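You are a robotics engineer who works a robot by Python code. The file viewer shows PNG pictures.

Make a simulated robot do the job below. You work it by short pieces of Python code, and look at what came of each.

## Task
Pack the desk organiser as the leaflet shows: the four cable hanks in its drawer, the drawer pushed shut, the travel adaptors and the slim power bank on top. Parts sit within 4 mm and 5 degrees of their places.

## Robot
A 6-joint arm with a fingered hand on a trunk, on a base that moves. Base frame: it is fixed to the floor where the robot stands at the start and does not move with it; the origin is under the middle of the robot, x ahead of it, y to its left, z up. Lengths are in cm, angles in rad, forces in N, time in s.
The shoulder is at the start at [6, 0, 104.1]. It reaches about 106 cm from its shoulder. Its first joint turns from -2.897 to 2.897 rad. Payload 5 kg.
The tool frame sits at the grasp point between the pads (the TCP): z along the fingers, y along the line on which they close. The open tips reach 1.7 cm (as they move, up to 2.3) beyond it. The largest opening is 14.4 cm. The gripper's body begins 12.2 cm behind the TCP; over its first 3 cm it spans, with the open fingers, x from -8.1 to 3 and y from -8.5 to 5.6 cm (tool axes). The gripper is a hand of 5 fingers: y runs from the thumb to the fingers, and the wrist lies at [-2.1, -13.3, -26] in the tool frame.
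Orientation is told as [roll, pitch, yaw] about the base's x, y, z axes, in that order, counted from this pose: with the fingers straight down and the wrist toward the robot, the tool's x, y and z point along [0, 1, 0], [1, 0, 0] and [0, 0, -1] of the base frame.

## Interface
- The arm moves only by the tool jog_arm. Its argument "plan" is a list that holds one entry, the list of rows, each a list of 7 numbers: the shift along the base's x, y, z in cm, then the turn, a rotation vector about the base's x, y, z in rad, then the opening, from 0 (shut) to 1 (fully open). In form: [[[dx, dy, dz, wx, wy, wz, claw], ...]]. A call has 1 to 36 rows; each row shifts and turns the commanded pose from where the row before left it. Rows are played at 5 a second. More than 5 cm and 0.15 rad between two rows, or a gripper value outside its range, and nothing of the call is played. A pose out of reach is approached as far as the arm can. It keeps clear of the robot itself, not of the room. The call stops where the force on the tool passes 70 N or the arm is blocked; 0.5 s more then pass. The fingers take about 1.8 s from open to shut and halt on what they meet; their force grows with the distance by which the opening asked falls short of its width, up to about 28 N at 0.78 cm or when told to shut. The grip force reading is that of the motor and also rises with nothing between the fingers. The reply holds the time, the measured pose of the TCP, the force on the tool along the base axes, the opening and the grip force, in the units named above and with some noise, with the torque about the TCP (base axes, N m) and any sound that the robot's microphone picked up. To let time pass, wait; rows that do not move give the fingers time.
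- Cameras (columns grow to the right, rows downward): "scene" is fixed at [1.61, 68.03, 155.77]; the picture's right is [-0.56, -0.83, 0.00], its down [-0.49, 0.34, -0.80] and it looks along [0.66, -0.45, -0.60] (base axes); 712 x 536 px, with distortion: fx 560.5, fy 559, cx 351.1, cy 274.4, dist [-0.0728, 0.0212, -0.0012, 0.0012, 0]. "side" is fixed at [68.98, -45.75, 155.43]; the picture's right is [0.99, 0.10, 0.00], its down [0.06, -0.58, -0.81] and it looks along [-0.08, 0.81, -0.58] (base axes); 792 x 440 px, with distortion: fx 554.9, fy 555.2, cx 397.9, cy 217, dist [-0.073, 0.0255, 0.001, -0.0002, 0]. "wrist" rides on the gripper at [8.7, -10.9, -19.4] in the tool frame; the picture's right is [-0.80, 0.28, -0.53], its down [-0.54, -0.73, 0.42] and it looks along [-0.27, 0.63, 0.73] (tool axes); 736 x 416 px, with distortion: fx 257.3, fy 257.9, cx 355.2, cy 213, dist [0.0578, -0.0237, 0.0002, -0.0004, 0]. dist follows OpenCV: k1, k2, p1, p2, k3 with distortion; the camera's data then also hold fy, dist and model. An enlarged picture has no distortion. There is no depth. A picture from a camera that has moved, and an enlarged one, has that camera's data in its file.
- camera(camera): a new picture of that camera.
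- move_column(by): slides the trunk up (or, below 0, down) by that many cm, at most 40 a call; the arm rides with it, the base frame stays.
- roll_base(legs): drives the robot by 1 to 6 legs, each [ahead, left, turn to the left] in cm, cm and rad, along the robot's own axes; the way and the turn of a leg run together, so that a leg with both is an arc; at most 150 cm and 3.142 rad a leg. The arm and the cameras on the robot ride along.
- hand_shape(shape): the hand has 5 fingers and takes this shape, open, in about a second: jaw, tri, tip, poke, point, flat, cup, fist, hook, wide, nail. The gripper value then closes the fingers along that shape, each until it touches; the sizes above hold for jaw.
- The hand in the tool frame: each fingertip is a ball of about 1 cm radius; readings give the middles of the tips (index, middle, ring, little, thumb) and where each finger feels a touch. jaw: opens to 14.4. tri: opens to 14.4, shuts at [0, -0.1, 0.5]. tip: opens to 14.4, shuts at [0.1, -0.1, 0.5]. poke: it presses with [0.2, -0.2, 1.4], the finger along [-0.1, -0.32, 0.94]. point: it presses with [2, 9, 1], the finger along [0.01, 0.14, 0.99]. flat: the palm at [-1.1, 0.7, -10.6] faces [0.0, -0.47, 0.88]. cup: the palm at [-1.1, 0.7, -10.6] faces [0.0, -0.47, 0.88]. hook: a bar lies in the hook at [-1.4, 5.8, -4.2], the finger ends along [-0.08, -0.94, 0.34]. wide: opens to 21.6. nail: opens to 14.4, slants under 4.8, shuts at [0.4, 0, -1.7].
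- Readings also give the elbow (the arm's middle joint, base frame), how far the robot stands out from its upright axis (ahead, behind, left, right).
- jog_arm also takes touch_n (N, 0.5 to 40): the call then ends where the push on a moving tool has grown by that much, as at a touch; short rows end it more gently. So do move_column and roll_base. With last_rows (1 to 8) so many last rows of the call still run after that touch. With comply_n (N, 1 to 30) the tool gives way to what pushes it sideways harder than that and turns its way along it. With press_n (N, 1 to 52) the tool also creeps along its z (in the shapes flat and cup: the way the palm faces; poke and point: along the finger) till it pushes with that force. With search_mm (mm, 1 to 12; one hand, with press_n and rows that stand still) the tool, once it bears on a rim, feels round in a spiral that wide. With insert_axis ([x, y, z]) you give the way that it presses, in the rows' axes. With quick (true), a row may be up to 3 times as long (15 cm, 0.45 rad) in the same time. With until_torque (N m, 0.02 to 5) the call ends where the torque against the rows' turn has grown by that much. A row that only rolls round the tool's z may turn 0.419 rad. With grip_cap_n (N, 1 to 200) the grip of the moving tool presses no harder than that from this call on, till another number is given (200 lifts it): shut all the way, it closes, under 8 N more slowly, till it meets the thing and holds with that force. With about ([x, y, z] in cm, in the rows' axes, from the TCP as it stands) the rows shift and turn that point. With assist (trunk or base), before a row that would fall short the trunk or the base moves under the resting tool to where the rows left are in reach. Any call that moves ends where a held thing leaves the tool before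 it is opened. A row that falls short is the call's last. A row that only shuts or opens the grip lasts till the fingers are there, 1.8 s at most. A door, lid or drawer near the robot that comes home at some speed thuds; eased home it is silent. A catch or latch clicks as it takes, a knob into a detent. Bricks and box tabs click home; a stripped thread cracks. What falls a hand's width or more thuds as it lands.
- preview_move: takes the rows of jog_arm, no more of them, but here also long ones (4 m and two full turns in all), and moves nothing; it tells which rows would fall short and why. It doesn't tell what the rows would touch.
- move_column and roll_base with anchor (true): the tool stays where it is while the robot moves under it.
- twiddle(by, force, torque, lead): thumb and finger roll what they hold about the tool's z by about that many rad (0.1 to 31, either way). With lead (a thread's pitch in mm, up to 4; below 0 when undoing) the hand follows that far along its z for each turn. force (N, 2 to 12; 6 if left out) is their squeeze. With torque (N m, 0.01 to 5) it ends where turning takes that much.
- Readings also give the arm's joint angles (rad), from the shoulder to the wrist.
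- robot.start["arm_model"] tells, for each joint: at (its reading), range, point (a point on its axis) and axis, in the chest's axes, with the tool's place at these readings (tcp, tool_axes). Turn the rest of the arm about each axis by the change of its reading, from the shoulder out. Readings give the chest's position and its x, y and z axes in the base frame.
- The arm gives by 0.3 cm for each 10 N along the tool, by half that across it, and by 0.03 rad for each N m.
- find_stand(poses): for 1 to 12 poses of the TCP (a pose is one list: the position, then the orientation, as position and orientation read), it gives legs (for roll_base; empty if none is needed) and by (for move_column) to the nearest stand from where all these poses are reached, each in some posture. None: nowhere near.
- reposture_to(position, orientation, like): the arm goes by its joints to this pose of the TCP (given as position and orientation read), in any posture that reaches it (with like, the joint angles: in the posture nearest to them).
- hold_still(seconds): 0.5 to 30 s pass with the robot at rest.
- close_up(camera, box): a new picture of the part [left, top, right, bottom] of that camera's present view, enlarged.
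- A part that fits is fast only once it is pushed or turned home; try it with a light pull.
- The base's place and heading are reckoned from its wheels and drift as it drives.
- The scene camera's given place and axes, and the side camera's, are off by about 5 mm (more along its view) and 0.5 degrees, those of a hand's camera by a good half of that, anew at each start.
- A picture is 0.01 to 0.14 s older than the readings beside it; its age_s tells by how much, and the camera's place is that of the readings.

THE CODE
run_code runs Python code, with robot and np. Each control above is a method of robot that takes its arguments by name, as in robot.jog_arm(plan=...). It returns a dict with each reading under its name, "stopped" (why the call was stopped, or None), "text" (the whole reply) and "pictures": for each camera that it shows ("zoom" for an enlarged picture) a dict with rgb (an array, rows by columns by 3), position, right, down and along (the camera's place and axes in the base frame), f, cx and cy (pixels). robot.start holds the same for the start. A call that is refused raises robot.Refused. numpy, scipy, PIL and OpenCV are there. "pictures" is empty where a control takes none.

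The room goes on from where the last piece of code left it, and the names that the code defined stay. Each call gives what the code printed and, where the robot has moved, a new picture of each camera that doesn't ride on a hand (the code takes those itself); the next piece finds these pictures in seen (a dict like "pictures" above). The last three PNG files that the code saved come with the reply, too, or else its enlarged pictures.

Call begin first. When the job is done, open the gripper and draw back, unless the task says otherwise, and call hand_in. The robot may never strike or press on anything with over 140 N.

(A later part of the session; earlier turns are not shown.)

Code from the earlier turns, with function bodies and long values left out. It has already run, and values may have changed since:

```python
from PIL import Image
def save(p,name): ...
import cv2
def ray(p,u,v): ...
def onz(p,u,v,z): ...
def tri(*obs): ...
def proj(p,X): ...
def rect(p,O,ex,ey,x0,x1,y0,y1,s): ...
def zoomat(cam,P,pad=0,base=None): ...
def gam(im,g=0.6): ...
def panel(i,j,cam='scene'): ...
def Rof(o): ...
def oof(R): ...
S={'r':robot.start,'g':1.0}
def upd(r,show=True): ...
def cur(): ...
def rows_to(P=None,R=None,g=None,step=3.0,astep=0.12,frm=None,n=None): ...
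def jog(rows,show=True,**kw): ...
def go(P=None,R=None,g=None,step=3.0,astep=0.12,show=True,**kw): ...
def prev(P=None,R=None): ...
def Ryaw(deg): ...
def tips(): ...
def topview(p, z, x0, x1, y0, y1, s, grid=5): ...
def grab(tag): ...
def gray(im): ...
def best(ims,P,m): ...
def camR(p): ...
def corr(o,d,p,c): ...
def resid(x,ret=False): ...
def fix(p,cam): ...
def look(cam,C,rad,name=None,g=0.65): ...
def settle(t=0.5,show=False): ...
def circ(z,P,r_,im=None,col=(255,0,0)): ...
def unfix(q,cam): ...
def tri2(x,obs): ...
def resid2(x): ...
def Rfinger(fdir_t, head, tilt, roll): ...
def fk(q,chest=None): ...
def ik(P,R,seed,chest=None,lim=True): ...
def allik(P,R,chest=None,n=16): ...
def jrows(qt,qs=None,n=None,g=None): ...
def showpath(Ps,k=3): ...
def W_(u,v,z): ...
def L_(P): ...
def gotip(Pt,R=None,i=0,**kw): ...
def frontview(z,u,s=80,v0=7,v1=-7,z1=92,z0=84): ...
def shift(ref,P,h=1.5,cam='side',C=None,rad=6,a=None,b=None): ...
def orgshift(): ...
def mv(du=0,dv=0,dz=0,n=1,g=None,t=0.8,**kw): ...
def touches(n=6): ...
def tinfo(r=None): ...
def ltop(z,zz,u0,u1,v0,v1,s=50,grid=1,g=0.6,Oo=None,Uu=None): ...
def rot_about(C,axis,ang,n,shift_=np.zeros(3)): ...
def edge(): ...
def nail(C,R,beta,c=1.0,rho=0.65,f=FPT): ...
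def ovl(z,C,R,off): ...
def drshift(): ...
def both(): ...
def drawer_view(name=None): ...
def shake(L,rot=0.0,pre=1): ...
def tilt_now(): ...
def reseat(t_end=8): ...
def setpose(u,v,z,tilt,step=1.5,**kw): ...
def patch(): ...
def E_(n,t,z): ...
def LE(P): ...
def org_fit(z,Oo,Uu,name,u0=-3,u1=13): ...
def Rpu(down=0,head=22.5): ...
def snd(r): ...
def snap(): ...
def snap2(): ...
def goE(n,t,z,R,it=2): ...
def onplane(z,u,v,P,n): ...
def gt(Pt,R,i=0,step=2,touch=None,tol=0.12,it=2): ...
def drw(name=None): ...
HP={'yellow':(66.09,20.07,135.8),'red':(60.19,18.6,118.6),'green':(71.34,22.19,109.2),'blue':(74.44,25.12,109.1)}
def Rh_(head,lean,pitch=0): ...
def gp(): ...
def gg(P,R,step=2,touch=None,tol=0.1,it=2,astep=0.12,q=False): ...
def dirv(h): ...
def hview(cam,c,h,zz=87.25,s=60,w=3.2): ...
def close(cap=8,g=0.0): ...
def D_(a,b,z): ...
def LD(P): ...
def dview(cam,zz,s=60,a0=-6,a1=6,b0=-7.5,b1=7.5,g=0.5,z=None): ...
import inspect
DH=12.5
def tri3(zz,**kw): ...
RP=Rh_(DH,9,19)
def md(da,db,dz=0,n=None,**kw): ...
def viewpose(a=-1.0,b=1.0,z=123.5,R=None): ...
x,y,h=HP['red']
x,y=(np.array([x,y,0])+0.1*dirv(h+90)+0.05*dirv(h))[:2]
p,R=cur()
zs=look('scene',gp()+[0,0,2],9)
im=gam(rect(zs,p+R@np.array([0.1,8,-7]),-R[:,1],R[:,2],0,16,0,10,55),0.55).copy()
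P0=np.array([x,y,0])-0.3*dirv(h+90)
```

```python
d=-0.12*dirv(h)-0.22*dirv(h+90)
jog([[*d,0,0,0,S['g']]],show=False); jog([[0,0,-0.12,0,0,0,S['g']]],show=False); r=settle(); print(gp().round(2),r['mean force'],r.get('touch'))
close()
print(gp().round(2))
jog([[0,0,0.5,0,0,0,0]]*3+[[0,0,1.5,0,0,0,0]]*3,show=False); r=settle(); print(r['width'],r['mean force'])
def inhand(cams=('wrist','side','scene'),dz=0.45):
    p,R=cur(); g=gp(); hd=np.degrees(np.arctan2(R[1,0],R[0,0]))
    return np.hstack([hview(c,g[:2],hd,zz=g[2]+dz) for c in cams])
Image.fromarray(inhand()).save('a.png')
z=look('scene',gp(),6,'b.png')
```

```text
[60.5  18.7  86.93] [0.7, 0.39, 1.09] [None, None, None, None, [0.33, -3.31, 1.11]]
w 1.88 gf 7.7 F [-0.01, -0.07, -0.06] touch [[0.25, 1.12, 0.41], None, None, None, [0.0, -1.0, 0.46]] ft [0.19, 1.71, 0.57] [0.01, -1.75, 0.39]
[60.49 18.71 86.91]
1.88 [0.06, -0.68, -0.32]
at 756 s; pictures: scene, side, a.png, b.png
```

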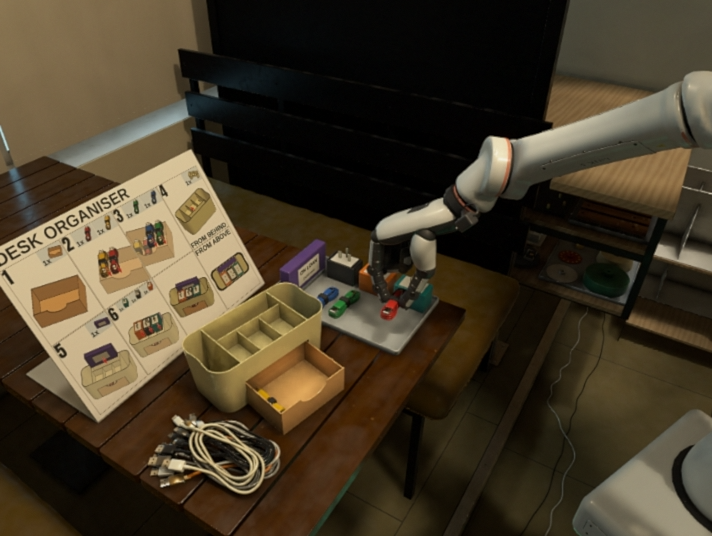

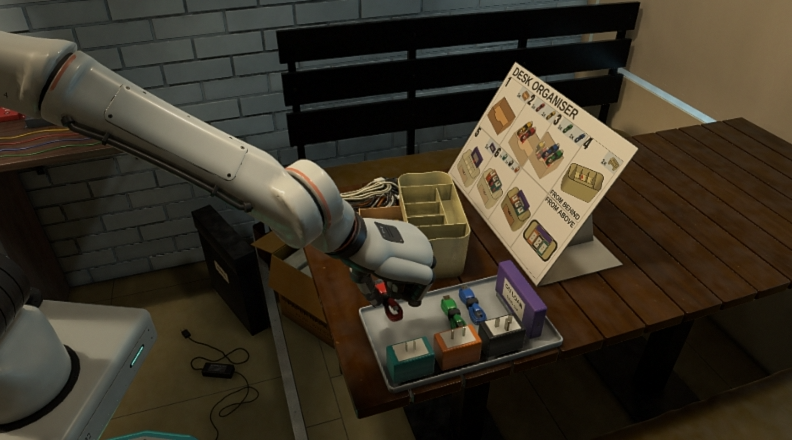

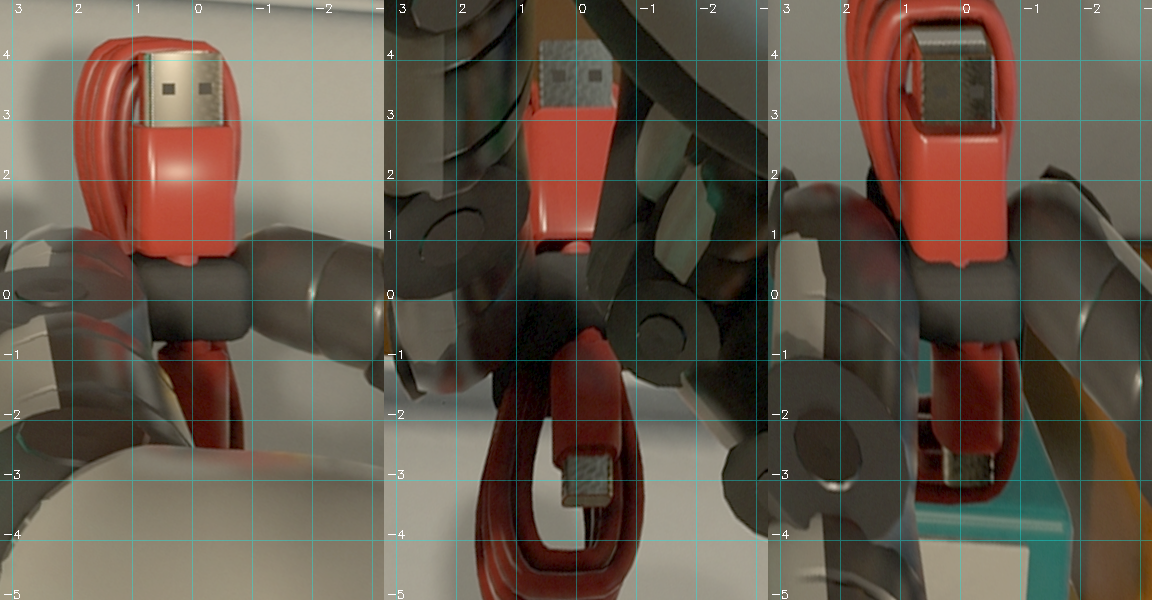

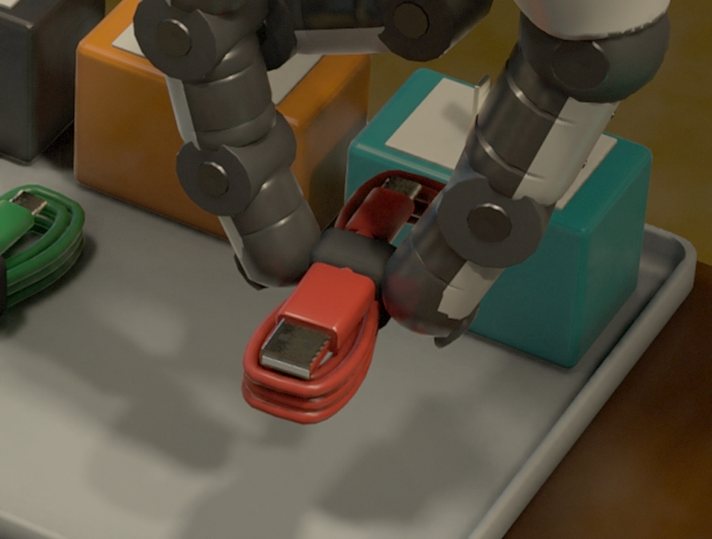

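```python
g0=gp()
gg(np.array([g0[0],g0[1],101]),Rh_(h,10),step=2.5,it=1)
gg(D_(-3,-6,101),Rh_(50,6),step=2.5,it=1)
gg(D_(-1.6,0,99),Rh_(DH-1,-2),step=2,it=1)
gg(D_(-1.45,0,94),Rh_(DH-1,-2),step=1.2,touch=2,it=2)
print(LD(gp()),S['r']['width'],S['r']['joint angles'])
z=look('side',D_(-1,0,92),9,'a.png')
z=look('scene',D_(-1,0,92),9,'b.png')
```

```text
gp [ 60.45  18.95 101.04] local [ -5.13 -22.35 101.04] F [0.33, -0.05, -0.6] w 1.4
gp [ 56.08  34.52 101.14] local [ -6.08  -6.2  101.14] F [-0.16, -0.82, -0.34] w 1.39
gp [56.02 41.02 98.94] local [-4.76  0.16 98.94] F [0.05, -0.22, -0.43] w 1.39
gp [56.19 40.8  94.  ] local [-4.64 -0.09 94.  ] F [-0.26, 0.2, -0.28] w 1.52
[-1.53 -0.2  94.  ] 1.52 [-0.855, 0.871, 0.0, 0.871, -1.325, 2.288, 1.361]
at 768 s; pictures: scene, side, a.png, b.png
```

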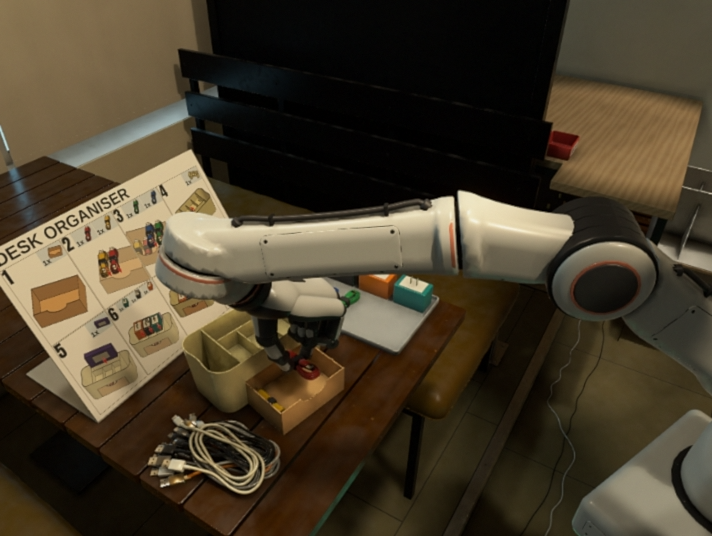

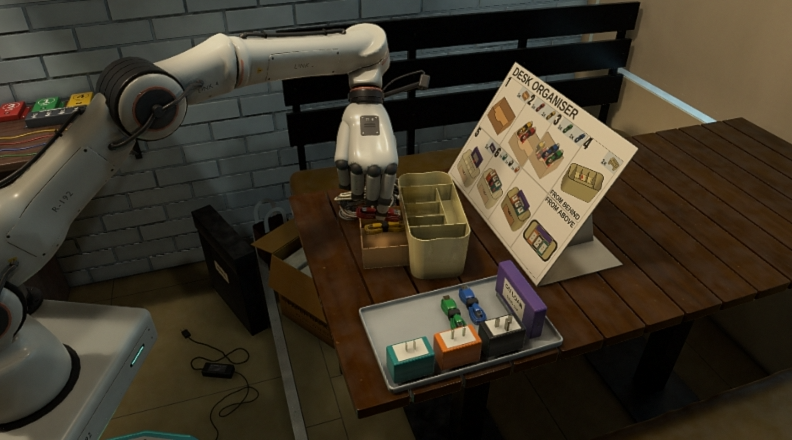

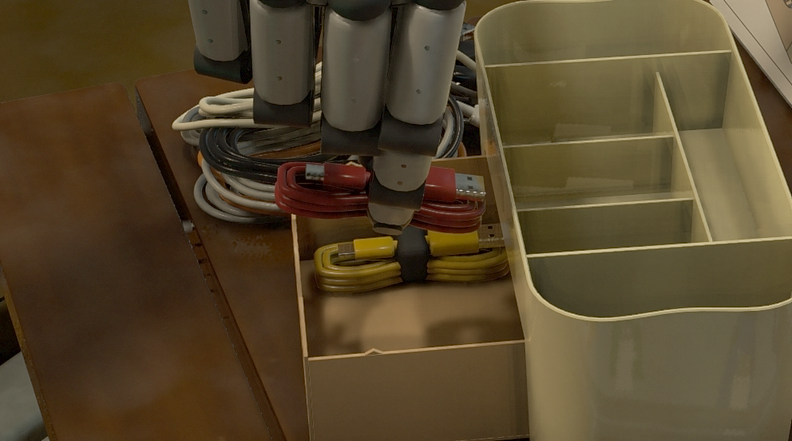

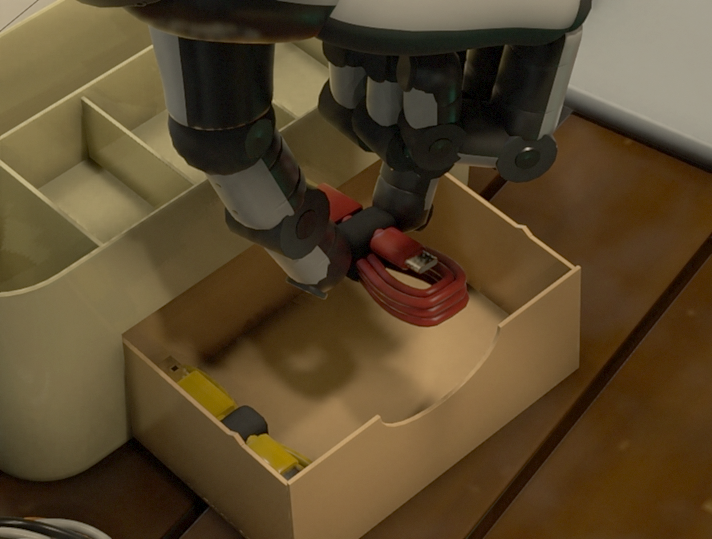

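```python
def thread(dz=0.2,hd=DH,b=0.0,zend=87.6,bend=-0.1):
    st=gg(D_(-1.35,b,90.2+dz),Rh_(hd,-2),step=0.6,touch=1.5,it=1,q=True); print(LD(gp()))
    if not st: st=gg(D_(-0.25,b,89.9+dz),Rh_(hd,-1),step=0.5,touch=1.5,it=1,q=True); print(LD(gp()))
    if not st: st=gg(D_(0,b,88.8+dz),Rh_(hd,4),step=0.6,touch=1.5,astep=0.04,it=1,q=True); print(LD(gp()))
    if not st: st=gg(D_(0.05,bend,zend),Rh_(hd,10),step=0.5,touch=1.5,astep=0.04,it=2,q=True); print(LD(gp()))
    print(S['r']['mean force'],S['r']['width'],S['r'].get('touch'))
    return st
thread(0.2,DH-1,0,87.7,-0.1)
z=look('side',D_(-1,0,89),8,'a.png')
z=look('scene',D_(-1,1,88),7,'b.png')
Image.fromarray(dview('wrist',88.0,s=60,a0=-5,a1=5)).save('c.png')
```

```text
[-1.17  0.21 90.44]
[-0.35  0.   90.05]
[ 0.04 -0.09 88.96]
[-0.07 -0.13 87.7 ]
[-0.19, -0.12, -0.18] 1.64 [[0.07, 1.02, 0.56], None, None, None, [0.03, -1.12, 0.45]]
at 776 s; pictures: scene, side, a.png, b.png, c.png
```

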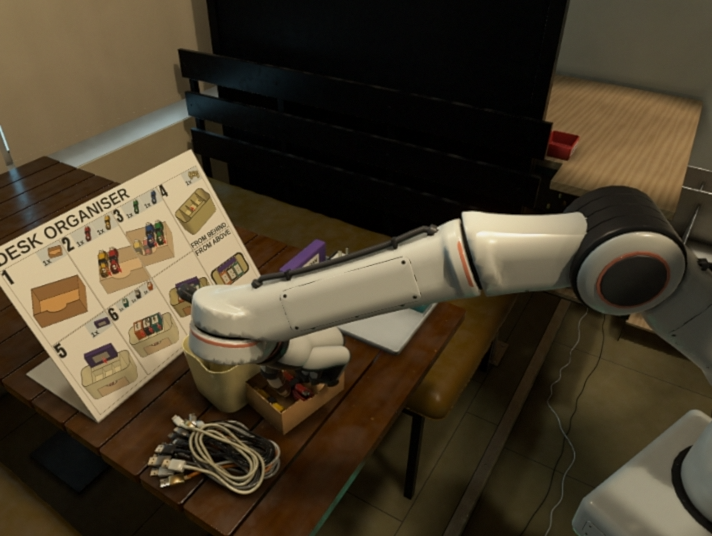

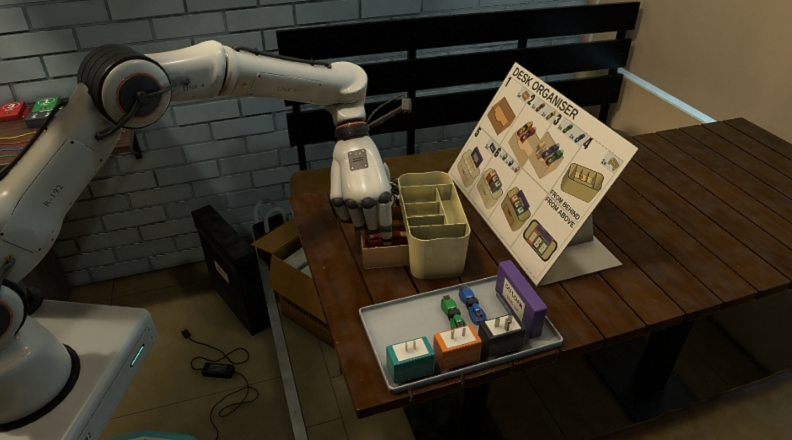

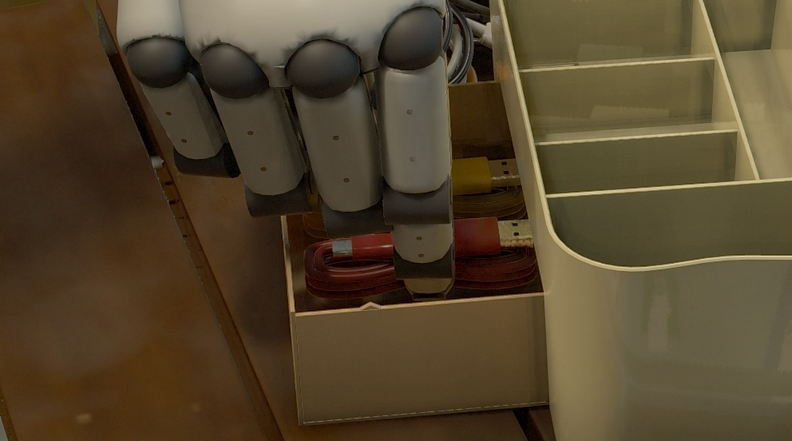

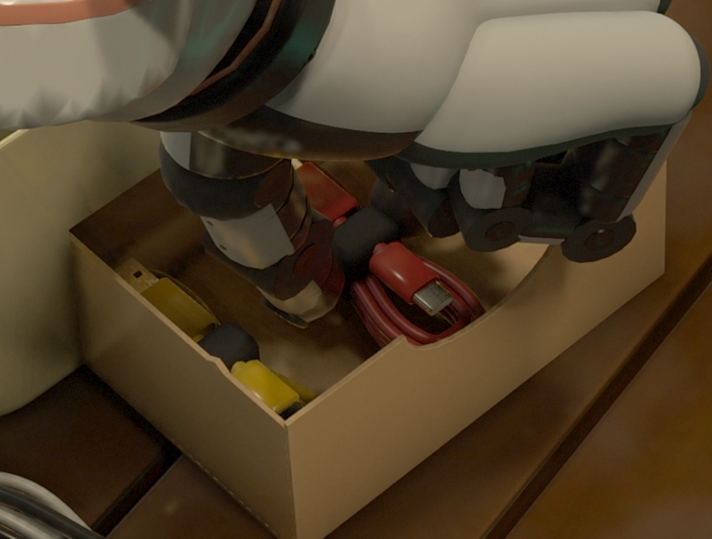

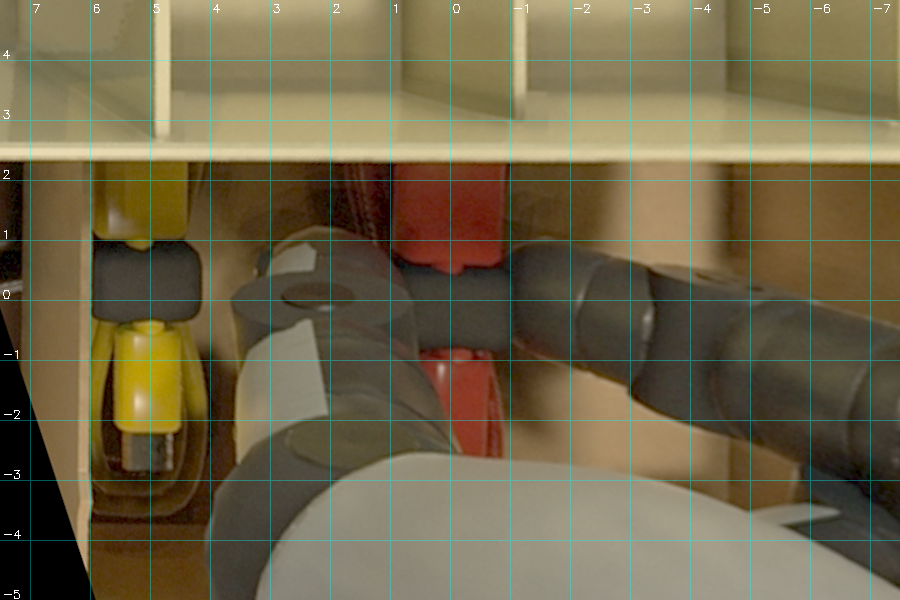

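```python
md(0.18,-0.2,-0.55,touch_n=1.2)
for k in range(5):
    jog([[0,0,-0.1,0,0,0,0]],show=False); r=settle(0.6)
    print(LD(gp()),r['mean force'],r.get('touch'))
    if r['mean force'][2]>0.4: break
r=jog([[0,0,0.03,0,0,0,0.17]],show=False); r=settle(0.5); print(r['width'],r['mean force'],r.get('touch'))
a_,b_,_=LD(gp())
st=gg(D_(a_,b_,89.0),Rh_(DH-1,10),step=0.6,touch=2,it=1)
st=gg(D_(-0.5,0,93.0),Rh_(DH,10),step=1.5,it=1)
st=gg(D_(-3,2.0,101.0),Rh_(DH,10),step=2,it=1)
go(g=1.0,show=False); jog([[0,0,0,0,0,0,1.0]]*3,show=False); settle()
viewpose()
def dtop(n1='a.png'):
    zz=look('wrist',D_(0,0,87),8.5)
    Image.fromarray(np.hstack([dview('wrist',h,s=55,a0=-6,a1=5,z=zz) for h in (90.25,87.2)])).save(n1); return zz
dtop()
Image.fromarray(np.hstack([dview('scene',85.35,s=55,a0=-6,a1=6),dview('scene',87.3,s=55,a0=-6,a1=6)])).save('b.png')
```

```text
idx [ 0.22 -2.07 87.1 ] gp [ 0.18 -0.34 87.13] [-0.07, -0.22, 0.07] [[0.07, 0.96, 0.5], None, None, None, [-0.03, -1.13, 0.41]] None
[ 0.21 -0.33 87.1 ] [-0.31, 0.06, -0.06] [[0.11, 0.94, 0.47], None, None, None, [-0.01, -1.15, 0.44]]
[ 0.15 -0.52 87.02] [0.06, -0.27, -0.06] [[0.16, 1.04, 0.45], None, None, None, [-0.01, -1.09, 0.48]]
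[ 0.09 -0.36 86.89] [0.62, 0.1, 0.91] [[0.08, 0.96, 0.51], None, None, None, [0.02, -1.01, 0.4]]
2.34 [0.09, -0.28, 0.4] None
gp [57.7  40.99 89.09] local [-3.12 -0.24 89.09] F [0.49, -0.07, 0.09] w 2.34
gp [57.26 41.23 93.24] local [-3.5   0.1  93.24] F [0.12, 0.09, -0.18] w 2.34
gp [ 53.95  42.72 100.85] local [ -6.42   2.26 100.85] F [0.11, -0.56, -0.31] w 2.34
[[ -6.   -10.    97.37]
 [ -8.37  -4.33 106.64]
 [-10.87  -4.2  107.53]
 [-12.62  -4.29 108.32]
 [ -6.1    5.21 102.85]]
at 792 s; pictures: scene, side, a.png, b.png
```

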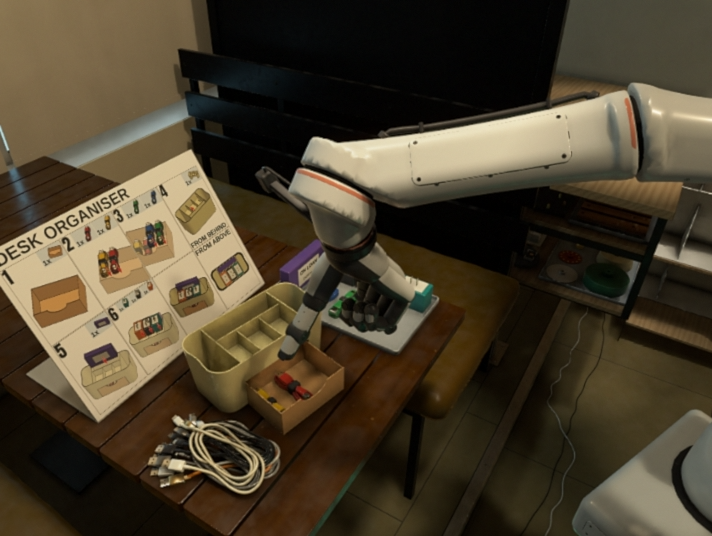

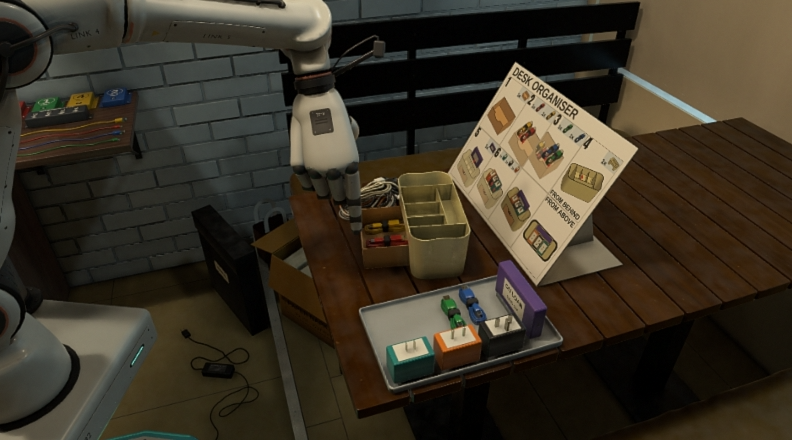

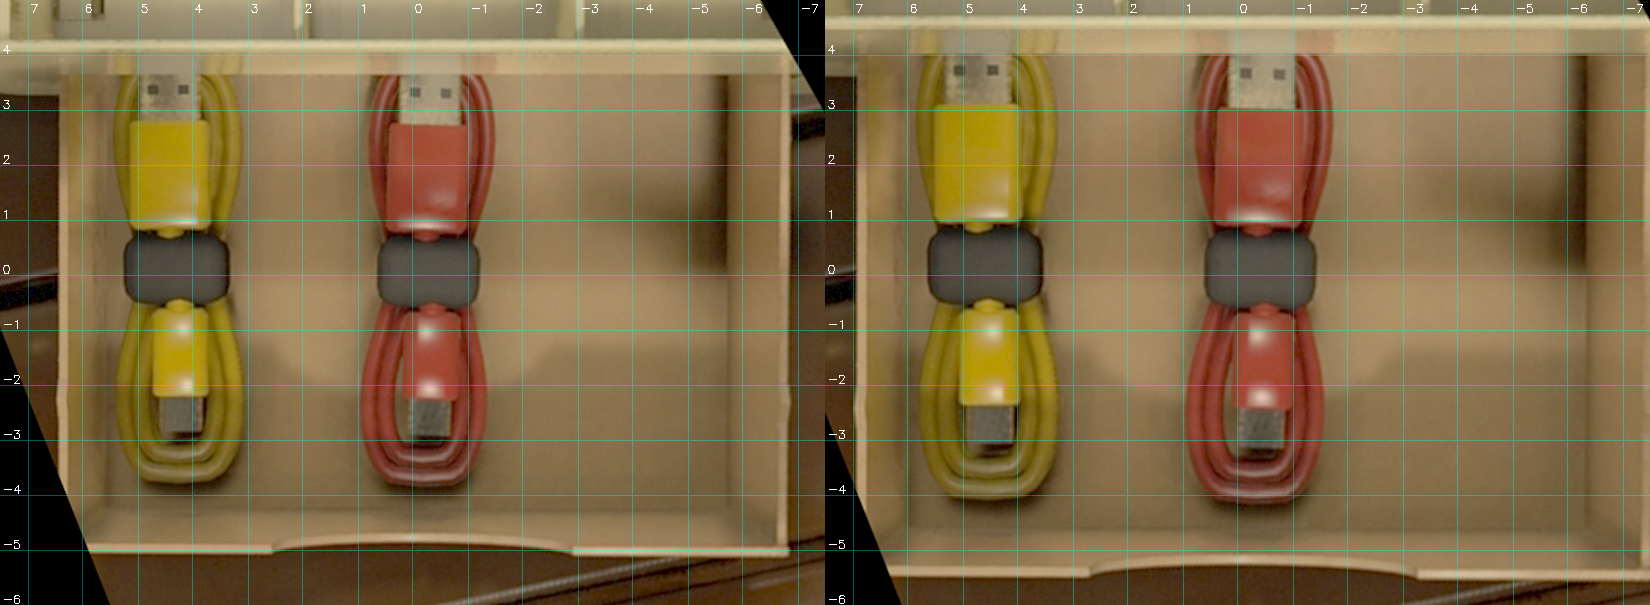

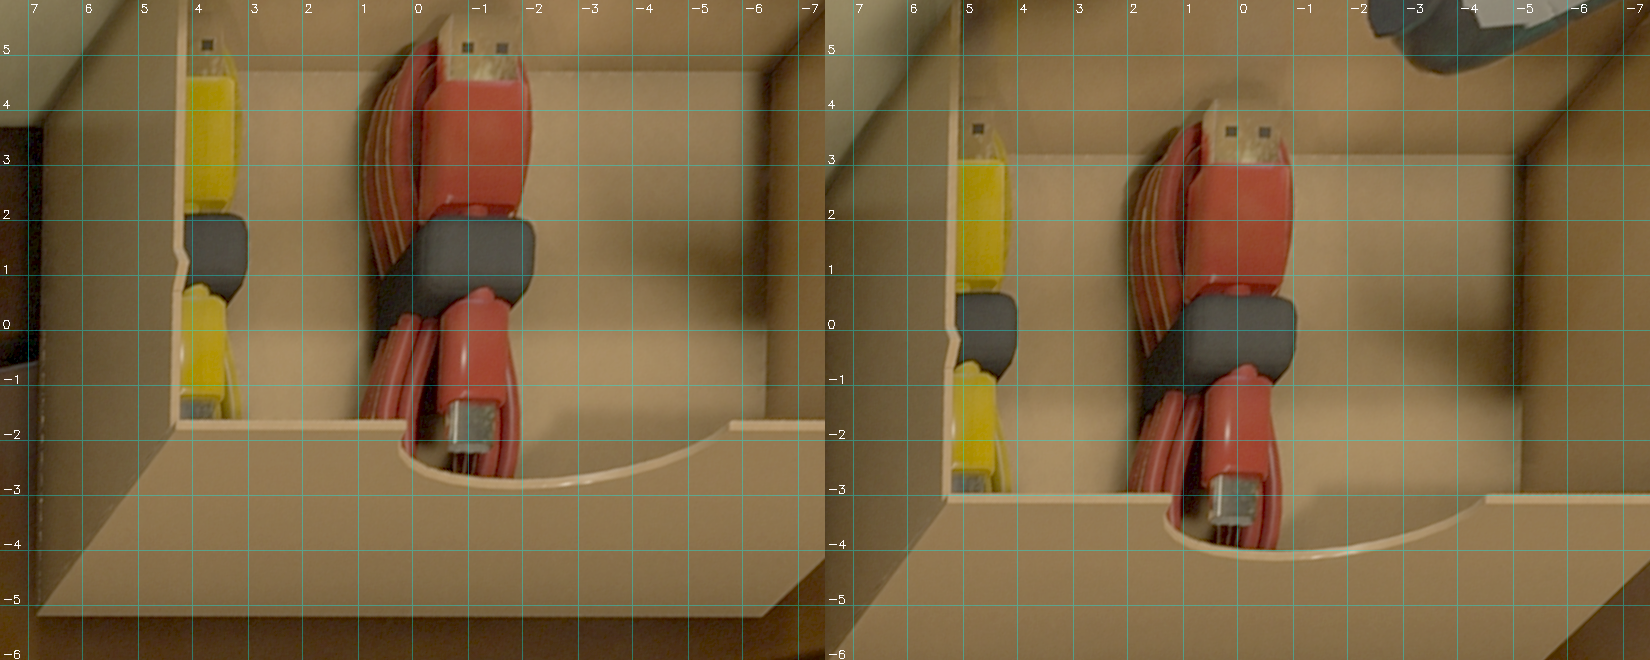

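```python
gt(D_(-0.5,-3,97),RP,0,step=2,it=1)
gt(D_(0.12,-3.0,90),RP,0,step=1.5,touch=2,it=1)
gt(D_(0.12,-3.0,86.75),RP,0,step=0.8,touch=1.5)
print(LD(tips()[0]))
def pv(n='a.png',b0=-5,b1=7.5,zz=87.3):
    Image.fromarray(np.hstack([dview(c,zz,s=60,a0=-5,a1=5,b0=b0,b1=b1) for c in ('wrist','side')])).save(n)
pv('a.png')
md(0,1.6)
pv('b.png')
```

```text
tip [-3.8  -2.84 97.05] [-0.53, 0.04, 0.32]
tip [-3.01 -2.82 89.99] [0.22, 0.21, 0.12]
tip [-2.95 -2.74 86.79] [0.35, -0.05, 0.13]
[ 0.15 -2.86 86.79]
idx [ 0.25 -1.26 86.74] gp [ 0.24  6.21 89.31] [-0.16, -0.03, -0.29] None None
at 804 s; pictures: scene, side, a.png, b.png
```

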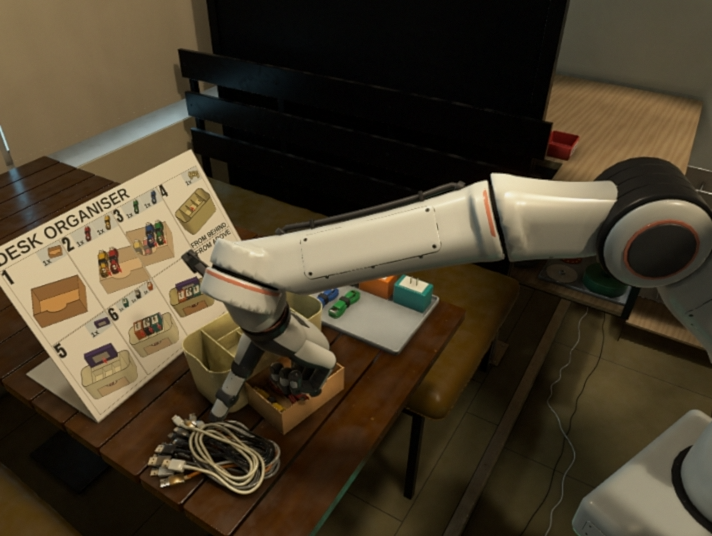

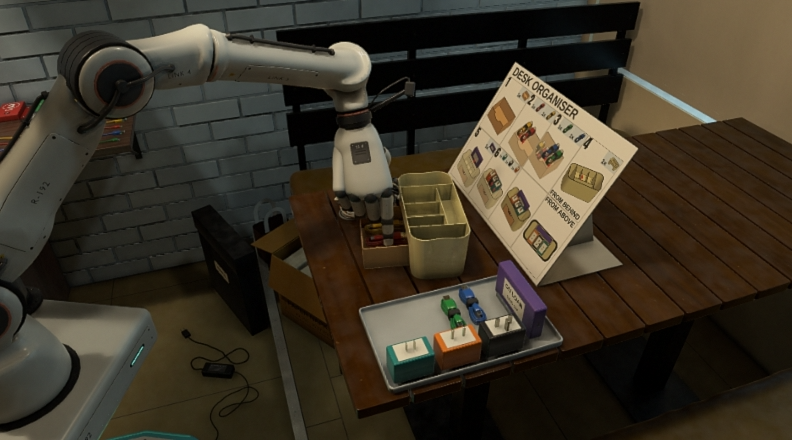

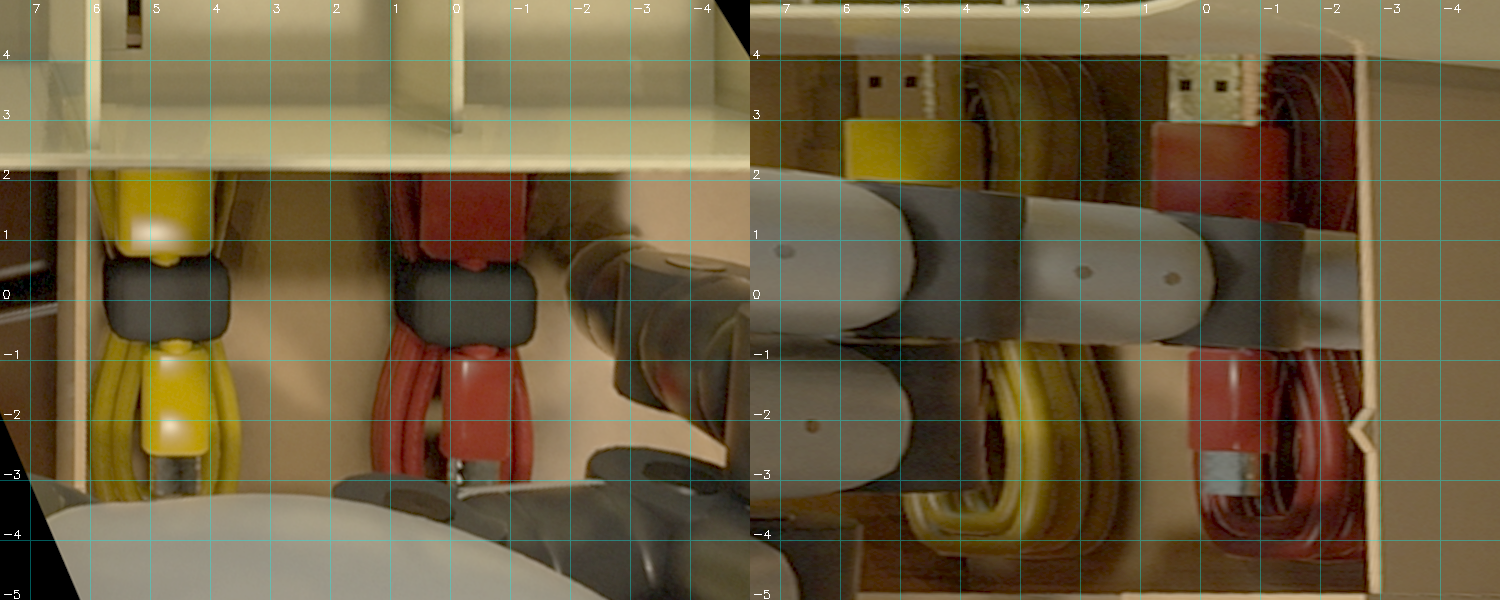

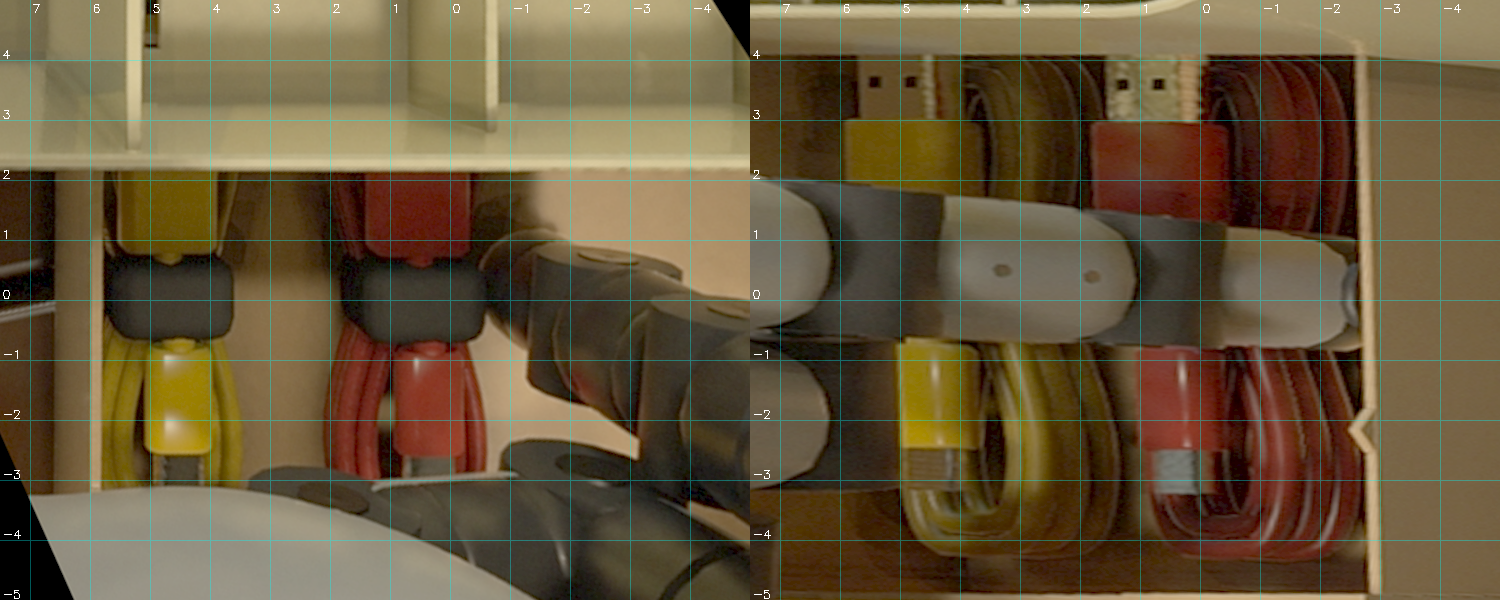

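```python
md(0,-0.3); md(-0.27,0); md(0,0.3); md(0.0,0.87)
pv('b.png')
md(0,-0.7,n=2)
gt(D_(-0.5,-1.5,98),RP,0,step=2,it=1)
viewpose(); dtop()
```

```text
idx [ 0.1  -1.71 86.69] gp [ 0.09  5.76 89.26] [0.19, 0.33, 0.28] None None
idx [-0.22 -1.72 86.62] gp [-0.23  5.75 89.19] [0.03, -0.43, -0.46] None None
idx [-0.07 -1.36 86.65] gp [-0.08  6.11 89.22] [0.13, -0.02, 0.11] None None
idx [-0.26 -0.45 86.69] gp [-0.27  7.01 89.26] [0.1, 0.22, 0.1] None None
idx [-0.24 -1.09 86.72] gp [-0.24  6.37 89.29] [0.38, 0.21, -0.1] None None
tip [-3.63 -1.33 98.05] [0.43, 0.16, -0.12]
[[ -6.59  -9.72  97.6 ]
 [ -8.9   -4.07 106.88]
 [-11.39  -3.92 107.78]
 [-13.15  -4.01 108.57]
 [ -6.59   5.46 103.1 ]]
at 815 s; pictures: scene, side, b.png, a.png
```

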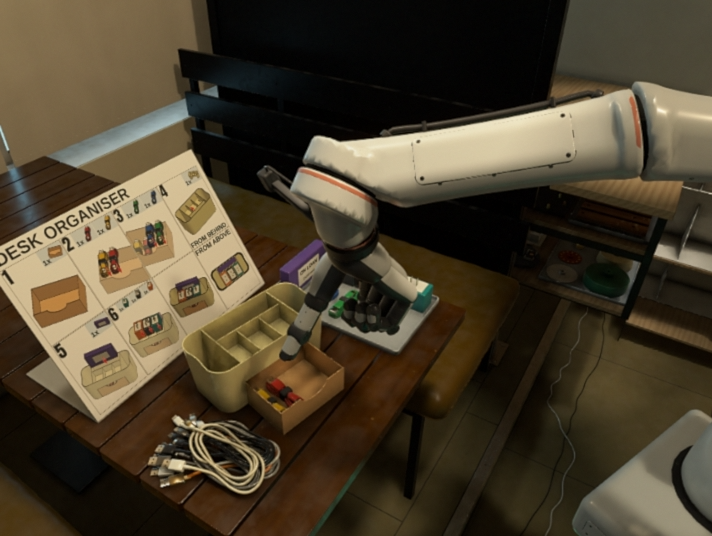

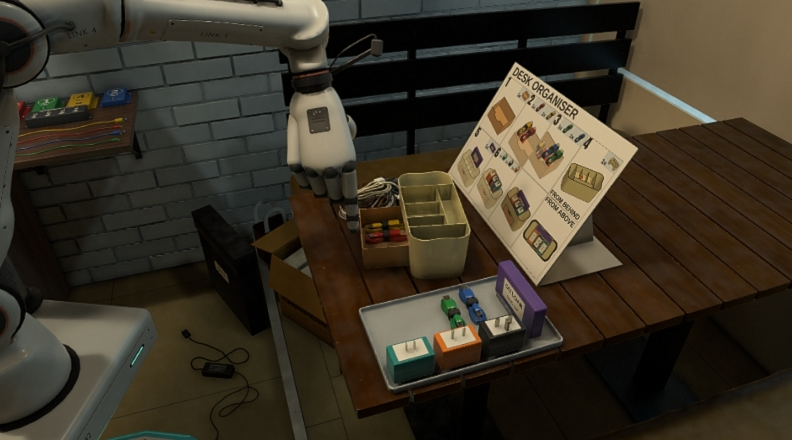

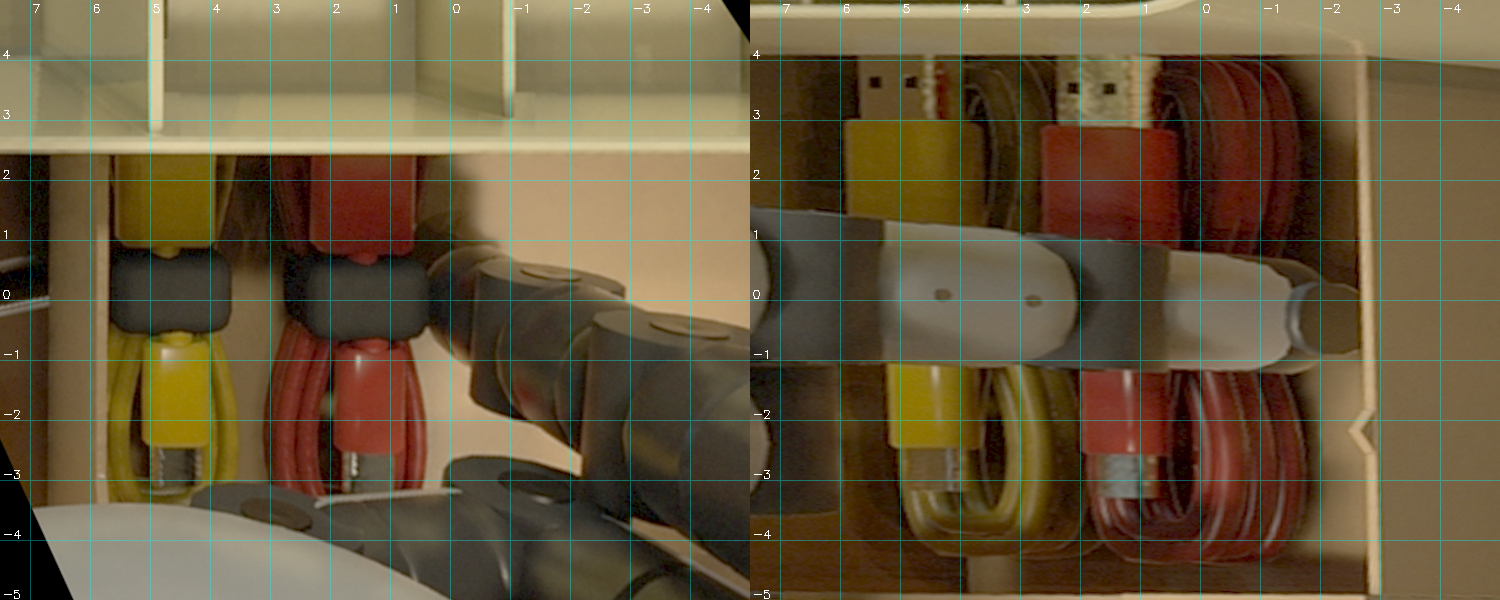

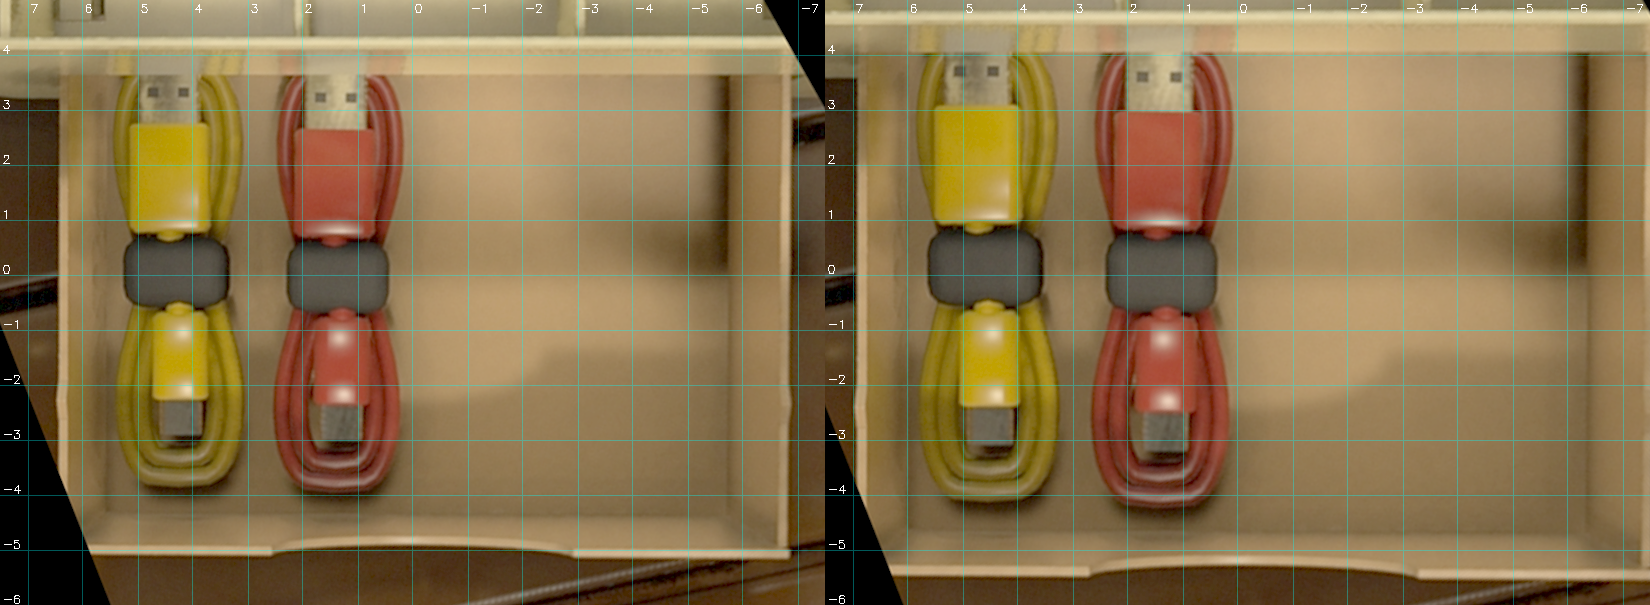

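```python
x,y,h=HP['green']
gg(D_(-5,-4,104),Rh_(DH,5),step=3,it=1)
go(g=0.19,show=False)
gg(np.array([64,28,104]),Rh_(60,3),step=3,it=1)
gg(np.array([x,y,101]),Rh_(h,0),step=3,it=1)
gg(np.array([x,y,92]),Rh_(h,0),step=1.5,touch=2,it=2)
print(S['r']['joint angles'],S['r']['width'])
Image.fromarray(np.hstack([hview(c,(x,y),h,w=5.5,s=50) for c in ('wrist','side','scene')])).save('a.png')
zs=look('side',[76,19,94],9,'b.png'); zc=look('scene',[76,19,94],9,'c.png')
```

```text
gp [ 53.83  36.17 104.15] local [ -7.93  -4.12 104.15] F [0.07, -0.47, -0.18] w 14.06
gp [ 63.97  27.97 103.74] local [  0.23 -14.29 103.74] F [0.15, -0.36, 0.11] w 2.56
gp [ 71.4   22.05 101.1 ] local [  6.23 -21.65 101.1 ] F [-0.01, 0.15, -0.13] w 2.56
gp [71.3  22.22 91.93] local [  6.17 -21.47  91.93] F [0.0, 0.21, -0.14] w 2.56
[-0.284, 0.412, 0.0, 1.663, -0.047, 0.49, -0.239] 2.56
at 829 s; pictures: scene, side, a.png, b.png, c.png
```

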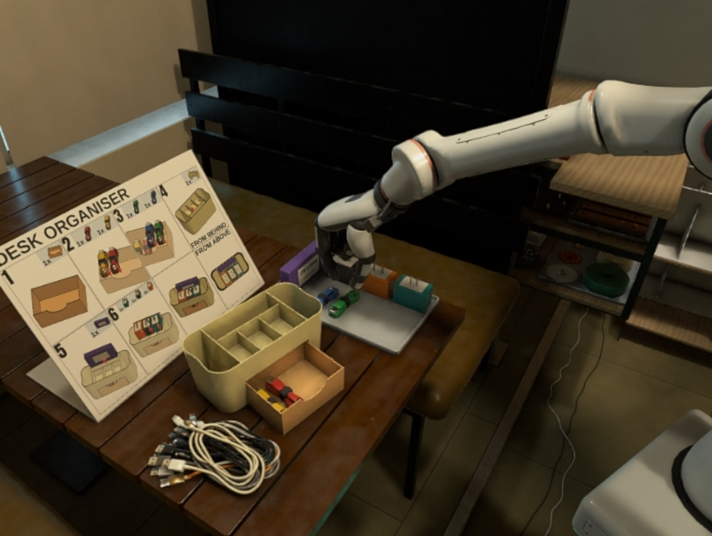

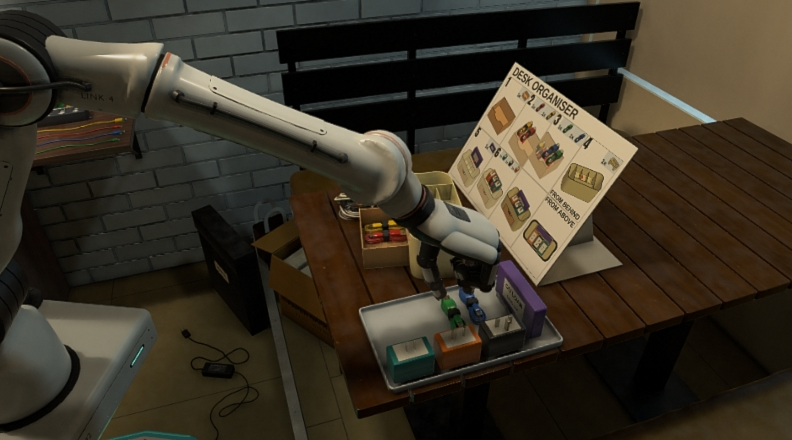

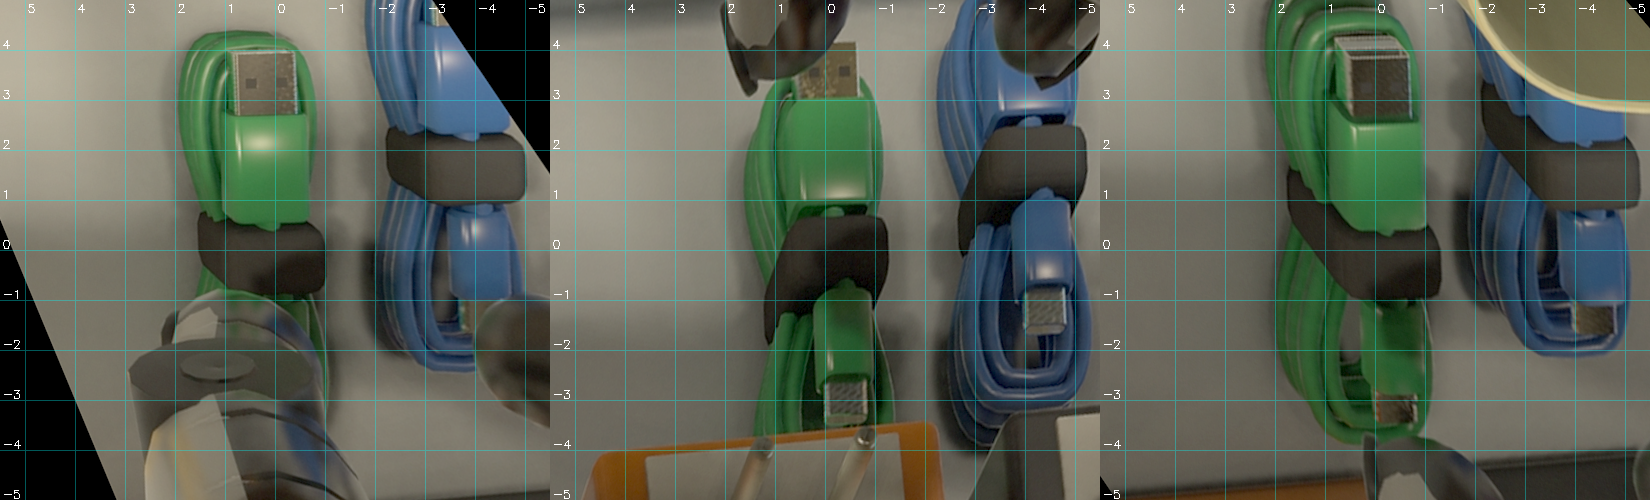

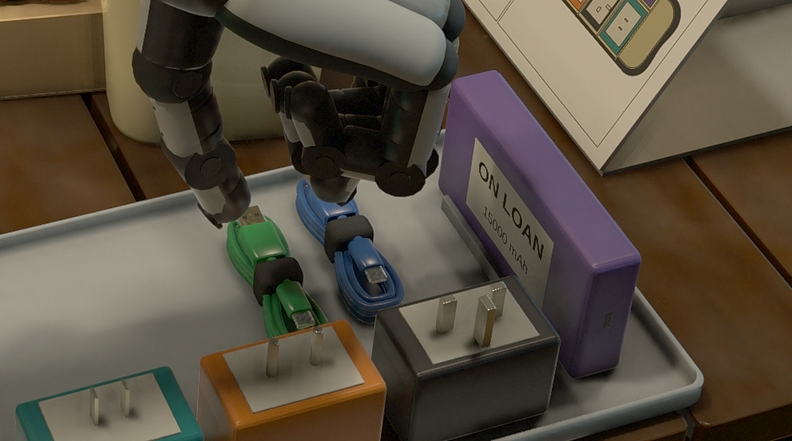

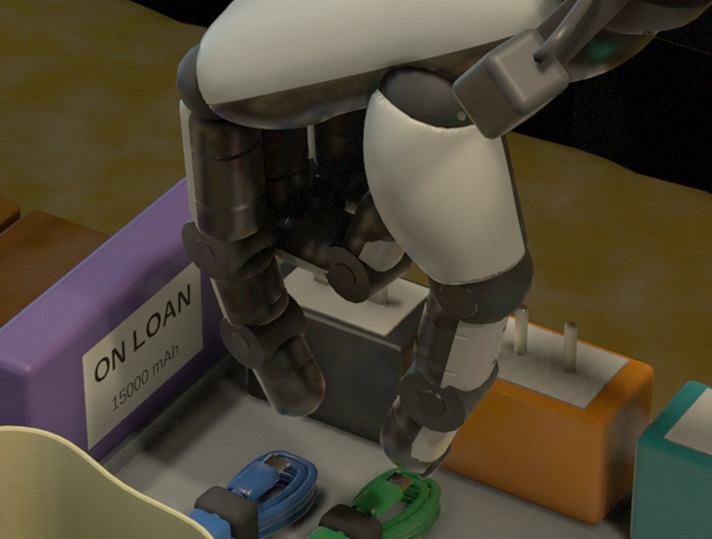

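```python
p,R=cur()
def onplane(pic,u,v,O_,n):
    o,d=ray(pic,u,v); t=((O_-o)@n)/(d@n); return o+t*d
for uv in [(402,181),(320,160)]:
    for xx in (-6.5,-7.2):
        X=onplane(zs,*uv,p+R[:,0]*xx,R[:,0]); print(uv,xx,((X-p)@R).round(2),X.round(2))
for uv in [(447,296),(498,288),(487,300),(317,328),(273,339)]:
    print(uv,onz(zs,*uv,92.2))
print(tri((zs,317,328),(zc,521,308)),tri((zs,273,339),(zc,570,324)))
```

```text
(402, 181) -6.5 [-6.5   2.5  -5.71] [75.85 16.9  98.14]
(402, 181) -7.2 [-7.2   2.16 -6.43] [75.76 16.13 98.86]
(320, 160) -6.5 [-6.5  -1.04 -7.57] [ 72.51  15.73 100.  ]
(320, 160) -7.2 [-7.2  -1.34 -8.27] [ 72.46  14.97 100.7 ]
(447, 296) [78.23573295 16.67930484 92.2       ]
(498, 288) [80.32915413 17.35057178 92.2       ]
(487, 300) [79.84353824 16.62962654 92.2       ]
(317, 328) [72.98304212 14.36571587 92.2       ]
(273, 339) [71.2444065  13.59084378 92.2       ]
(array([72.96, 14.22, 92.34]), [0.02, 0.02]) (array([71.23, 13.42, 92.37]), [0.01, 0.01])
at 829 s; pictures: none, as the robot has not moved
```

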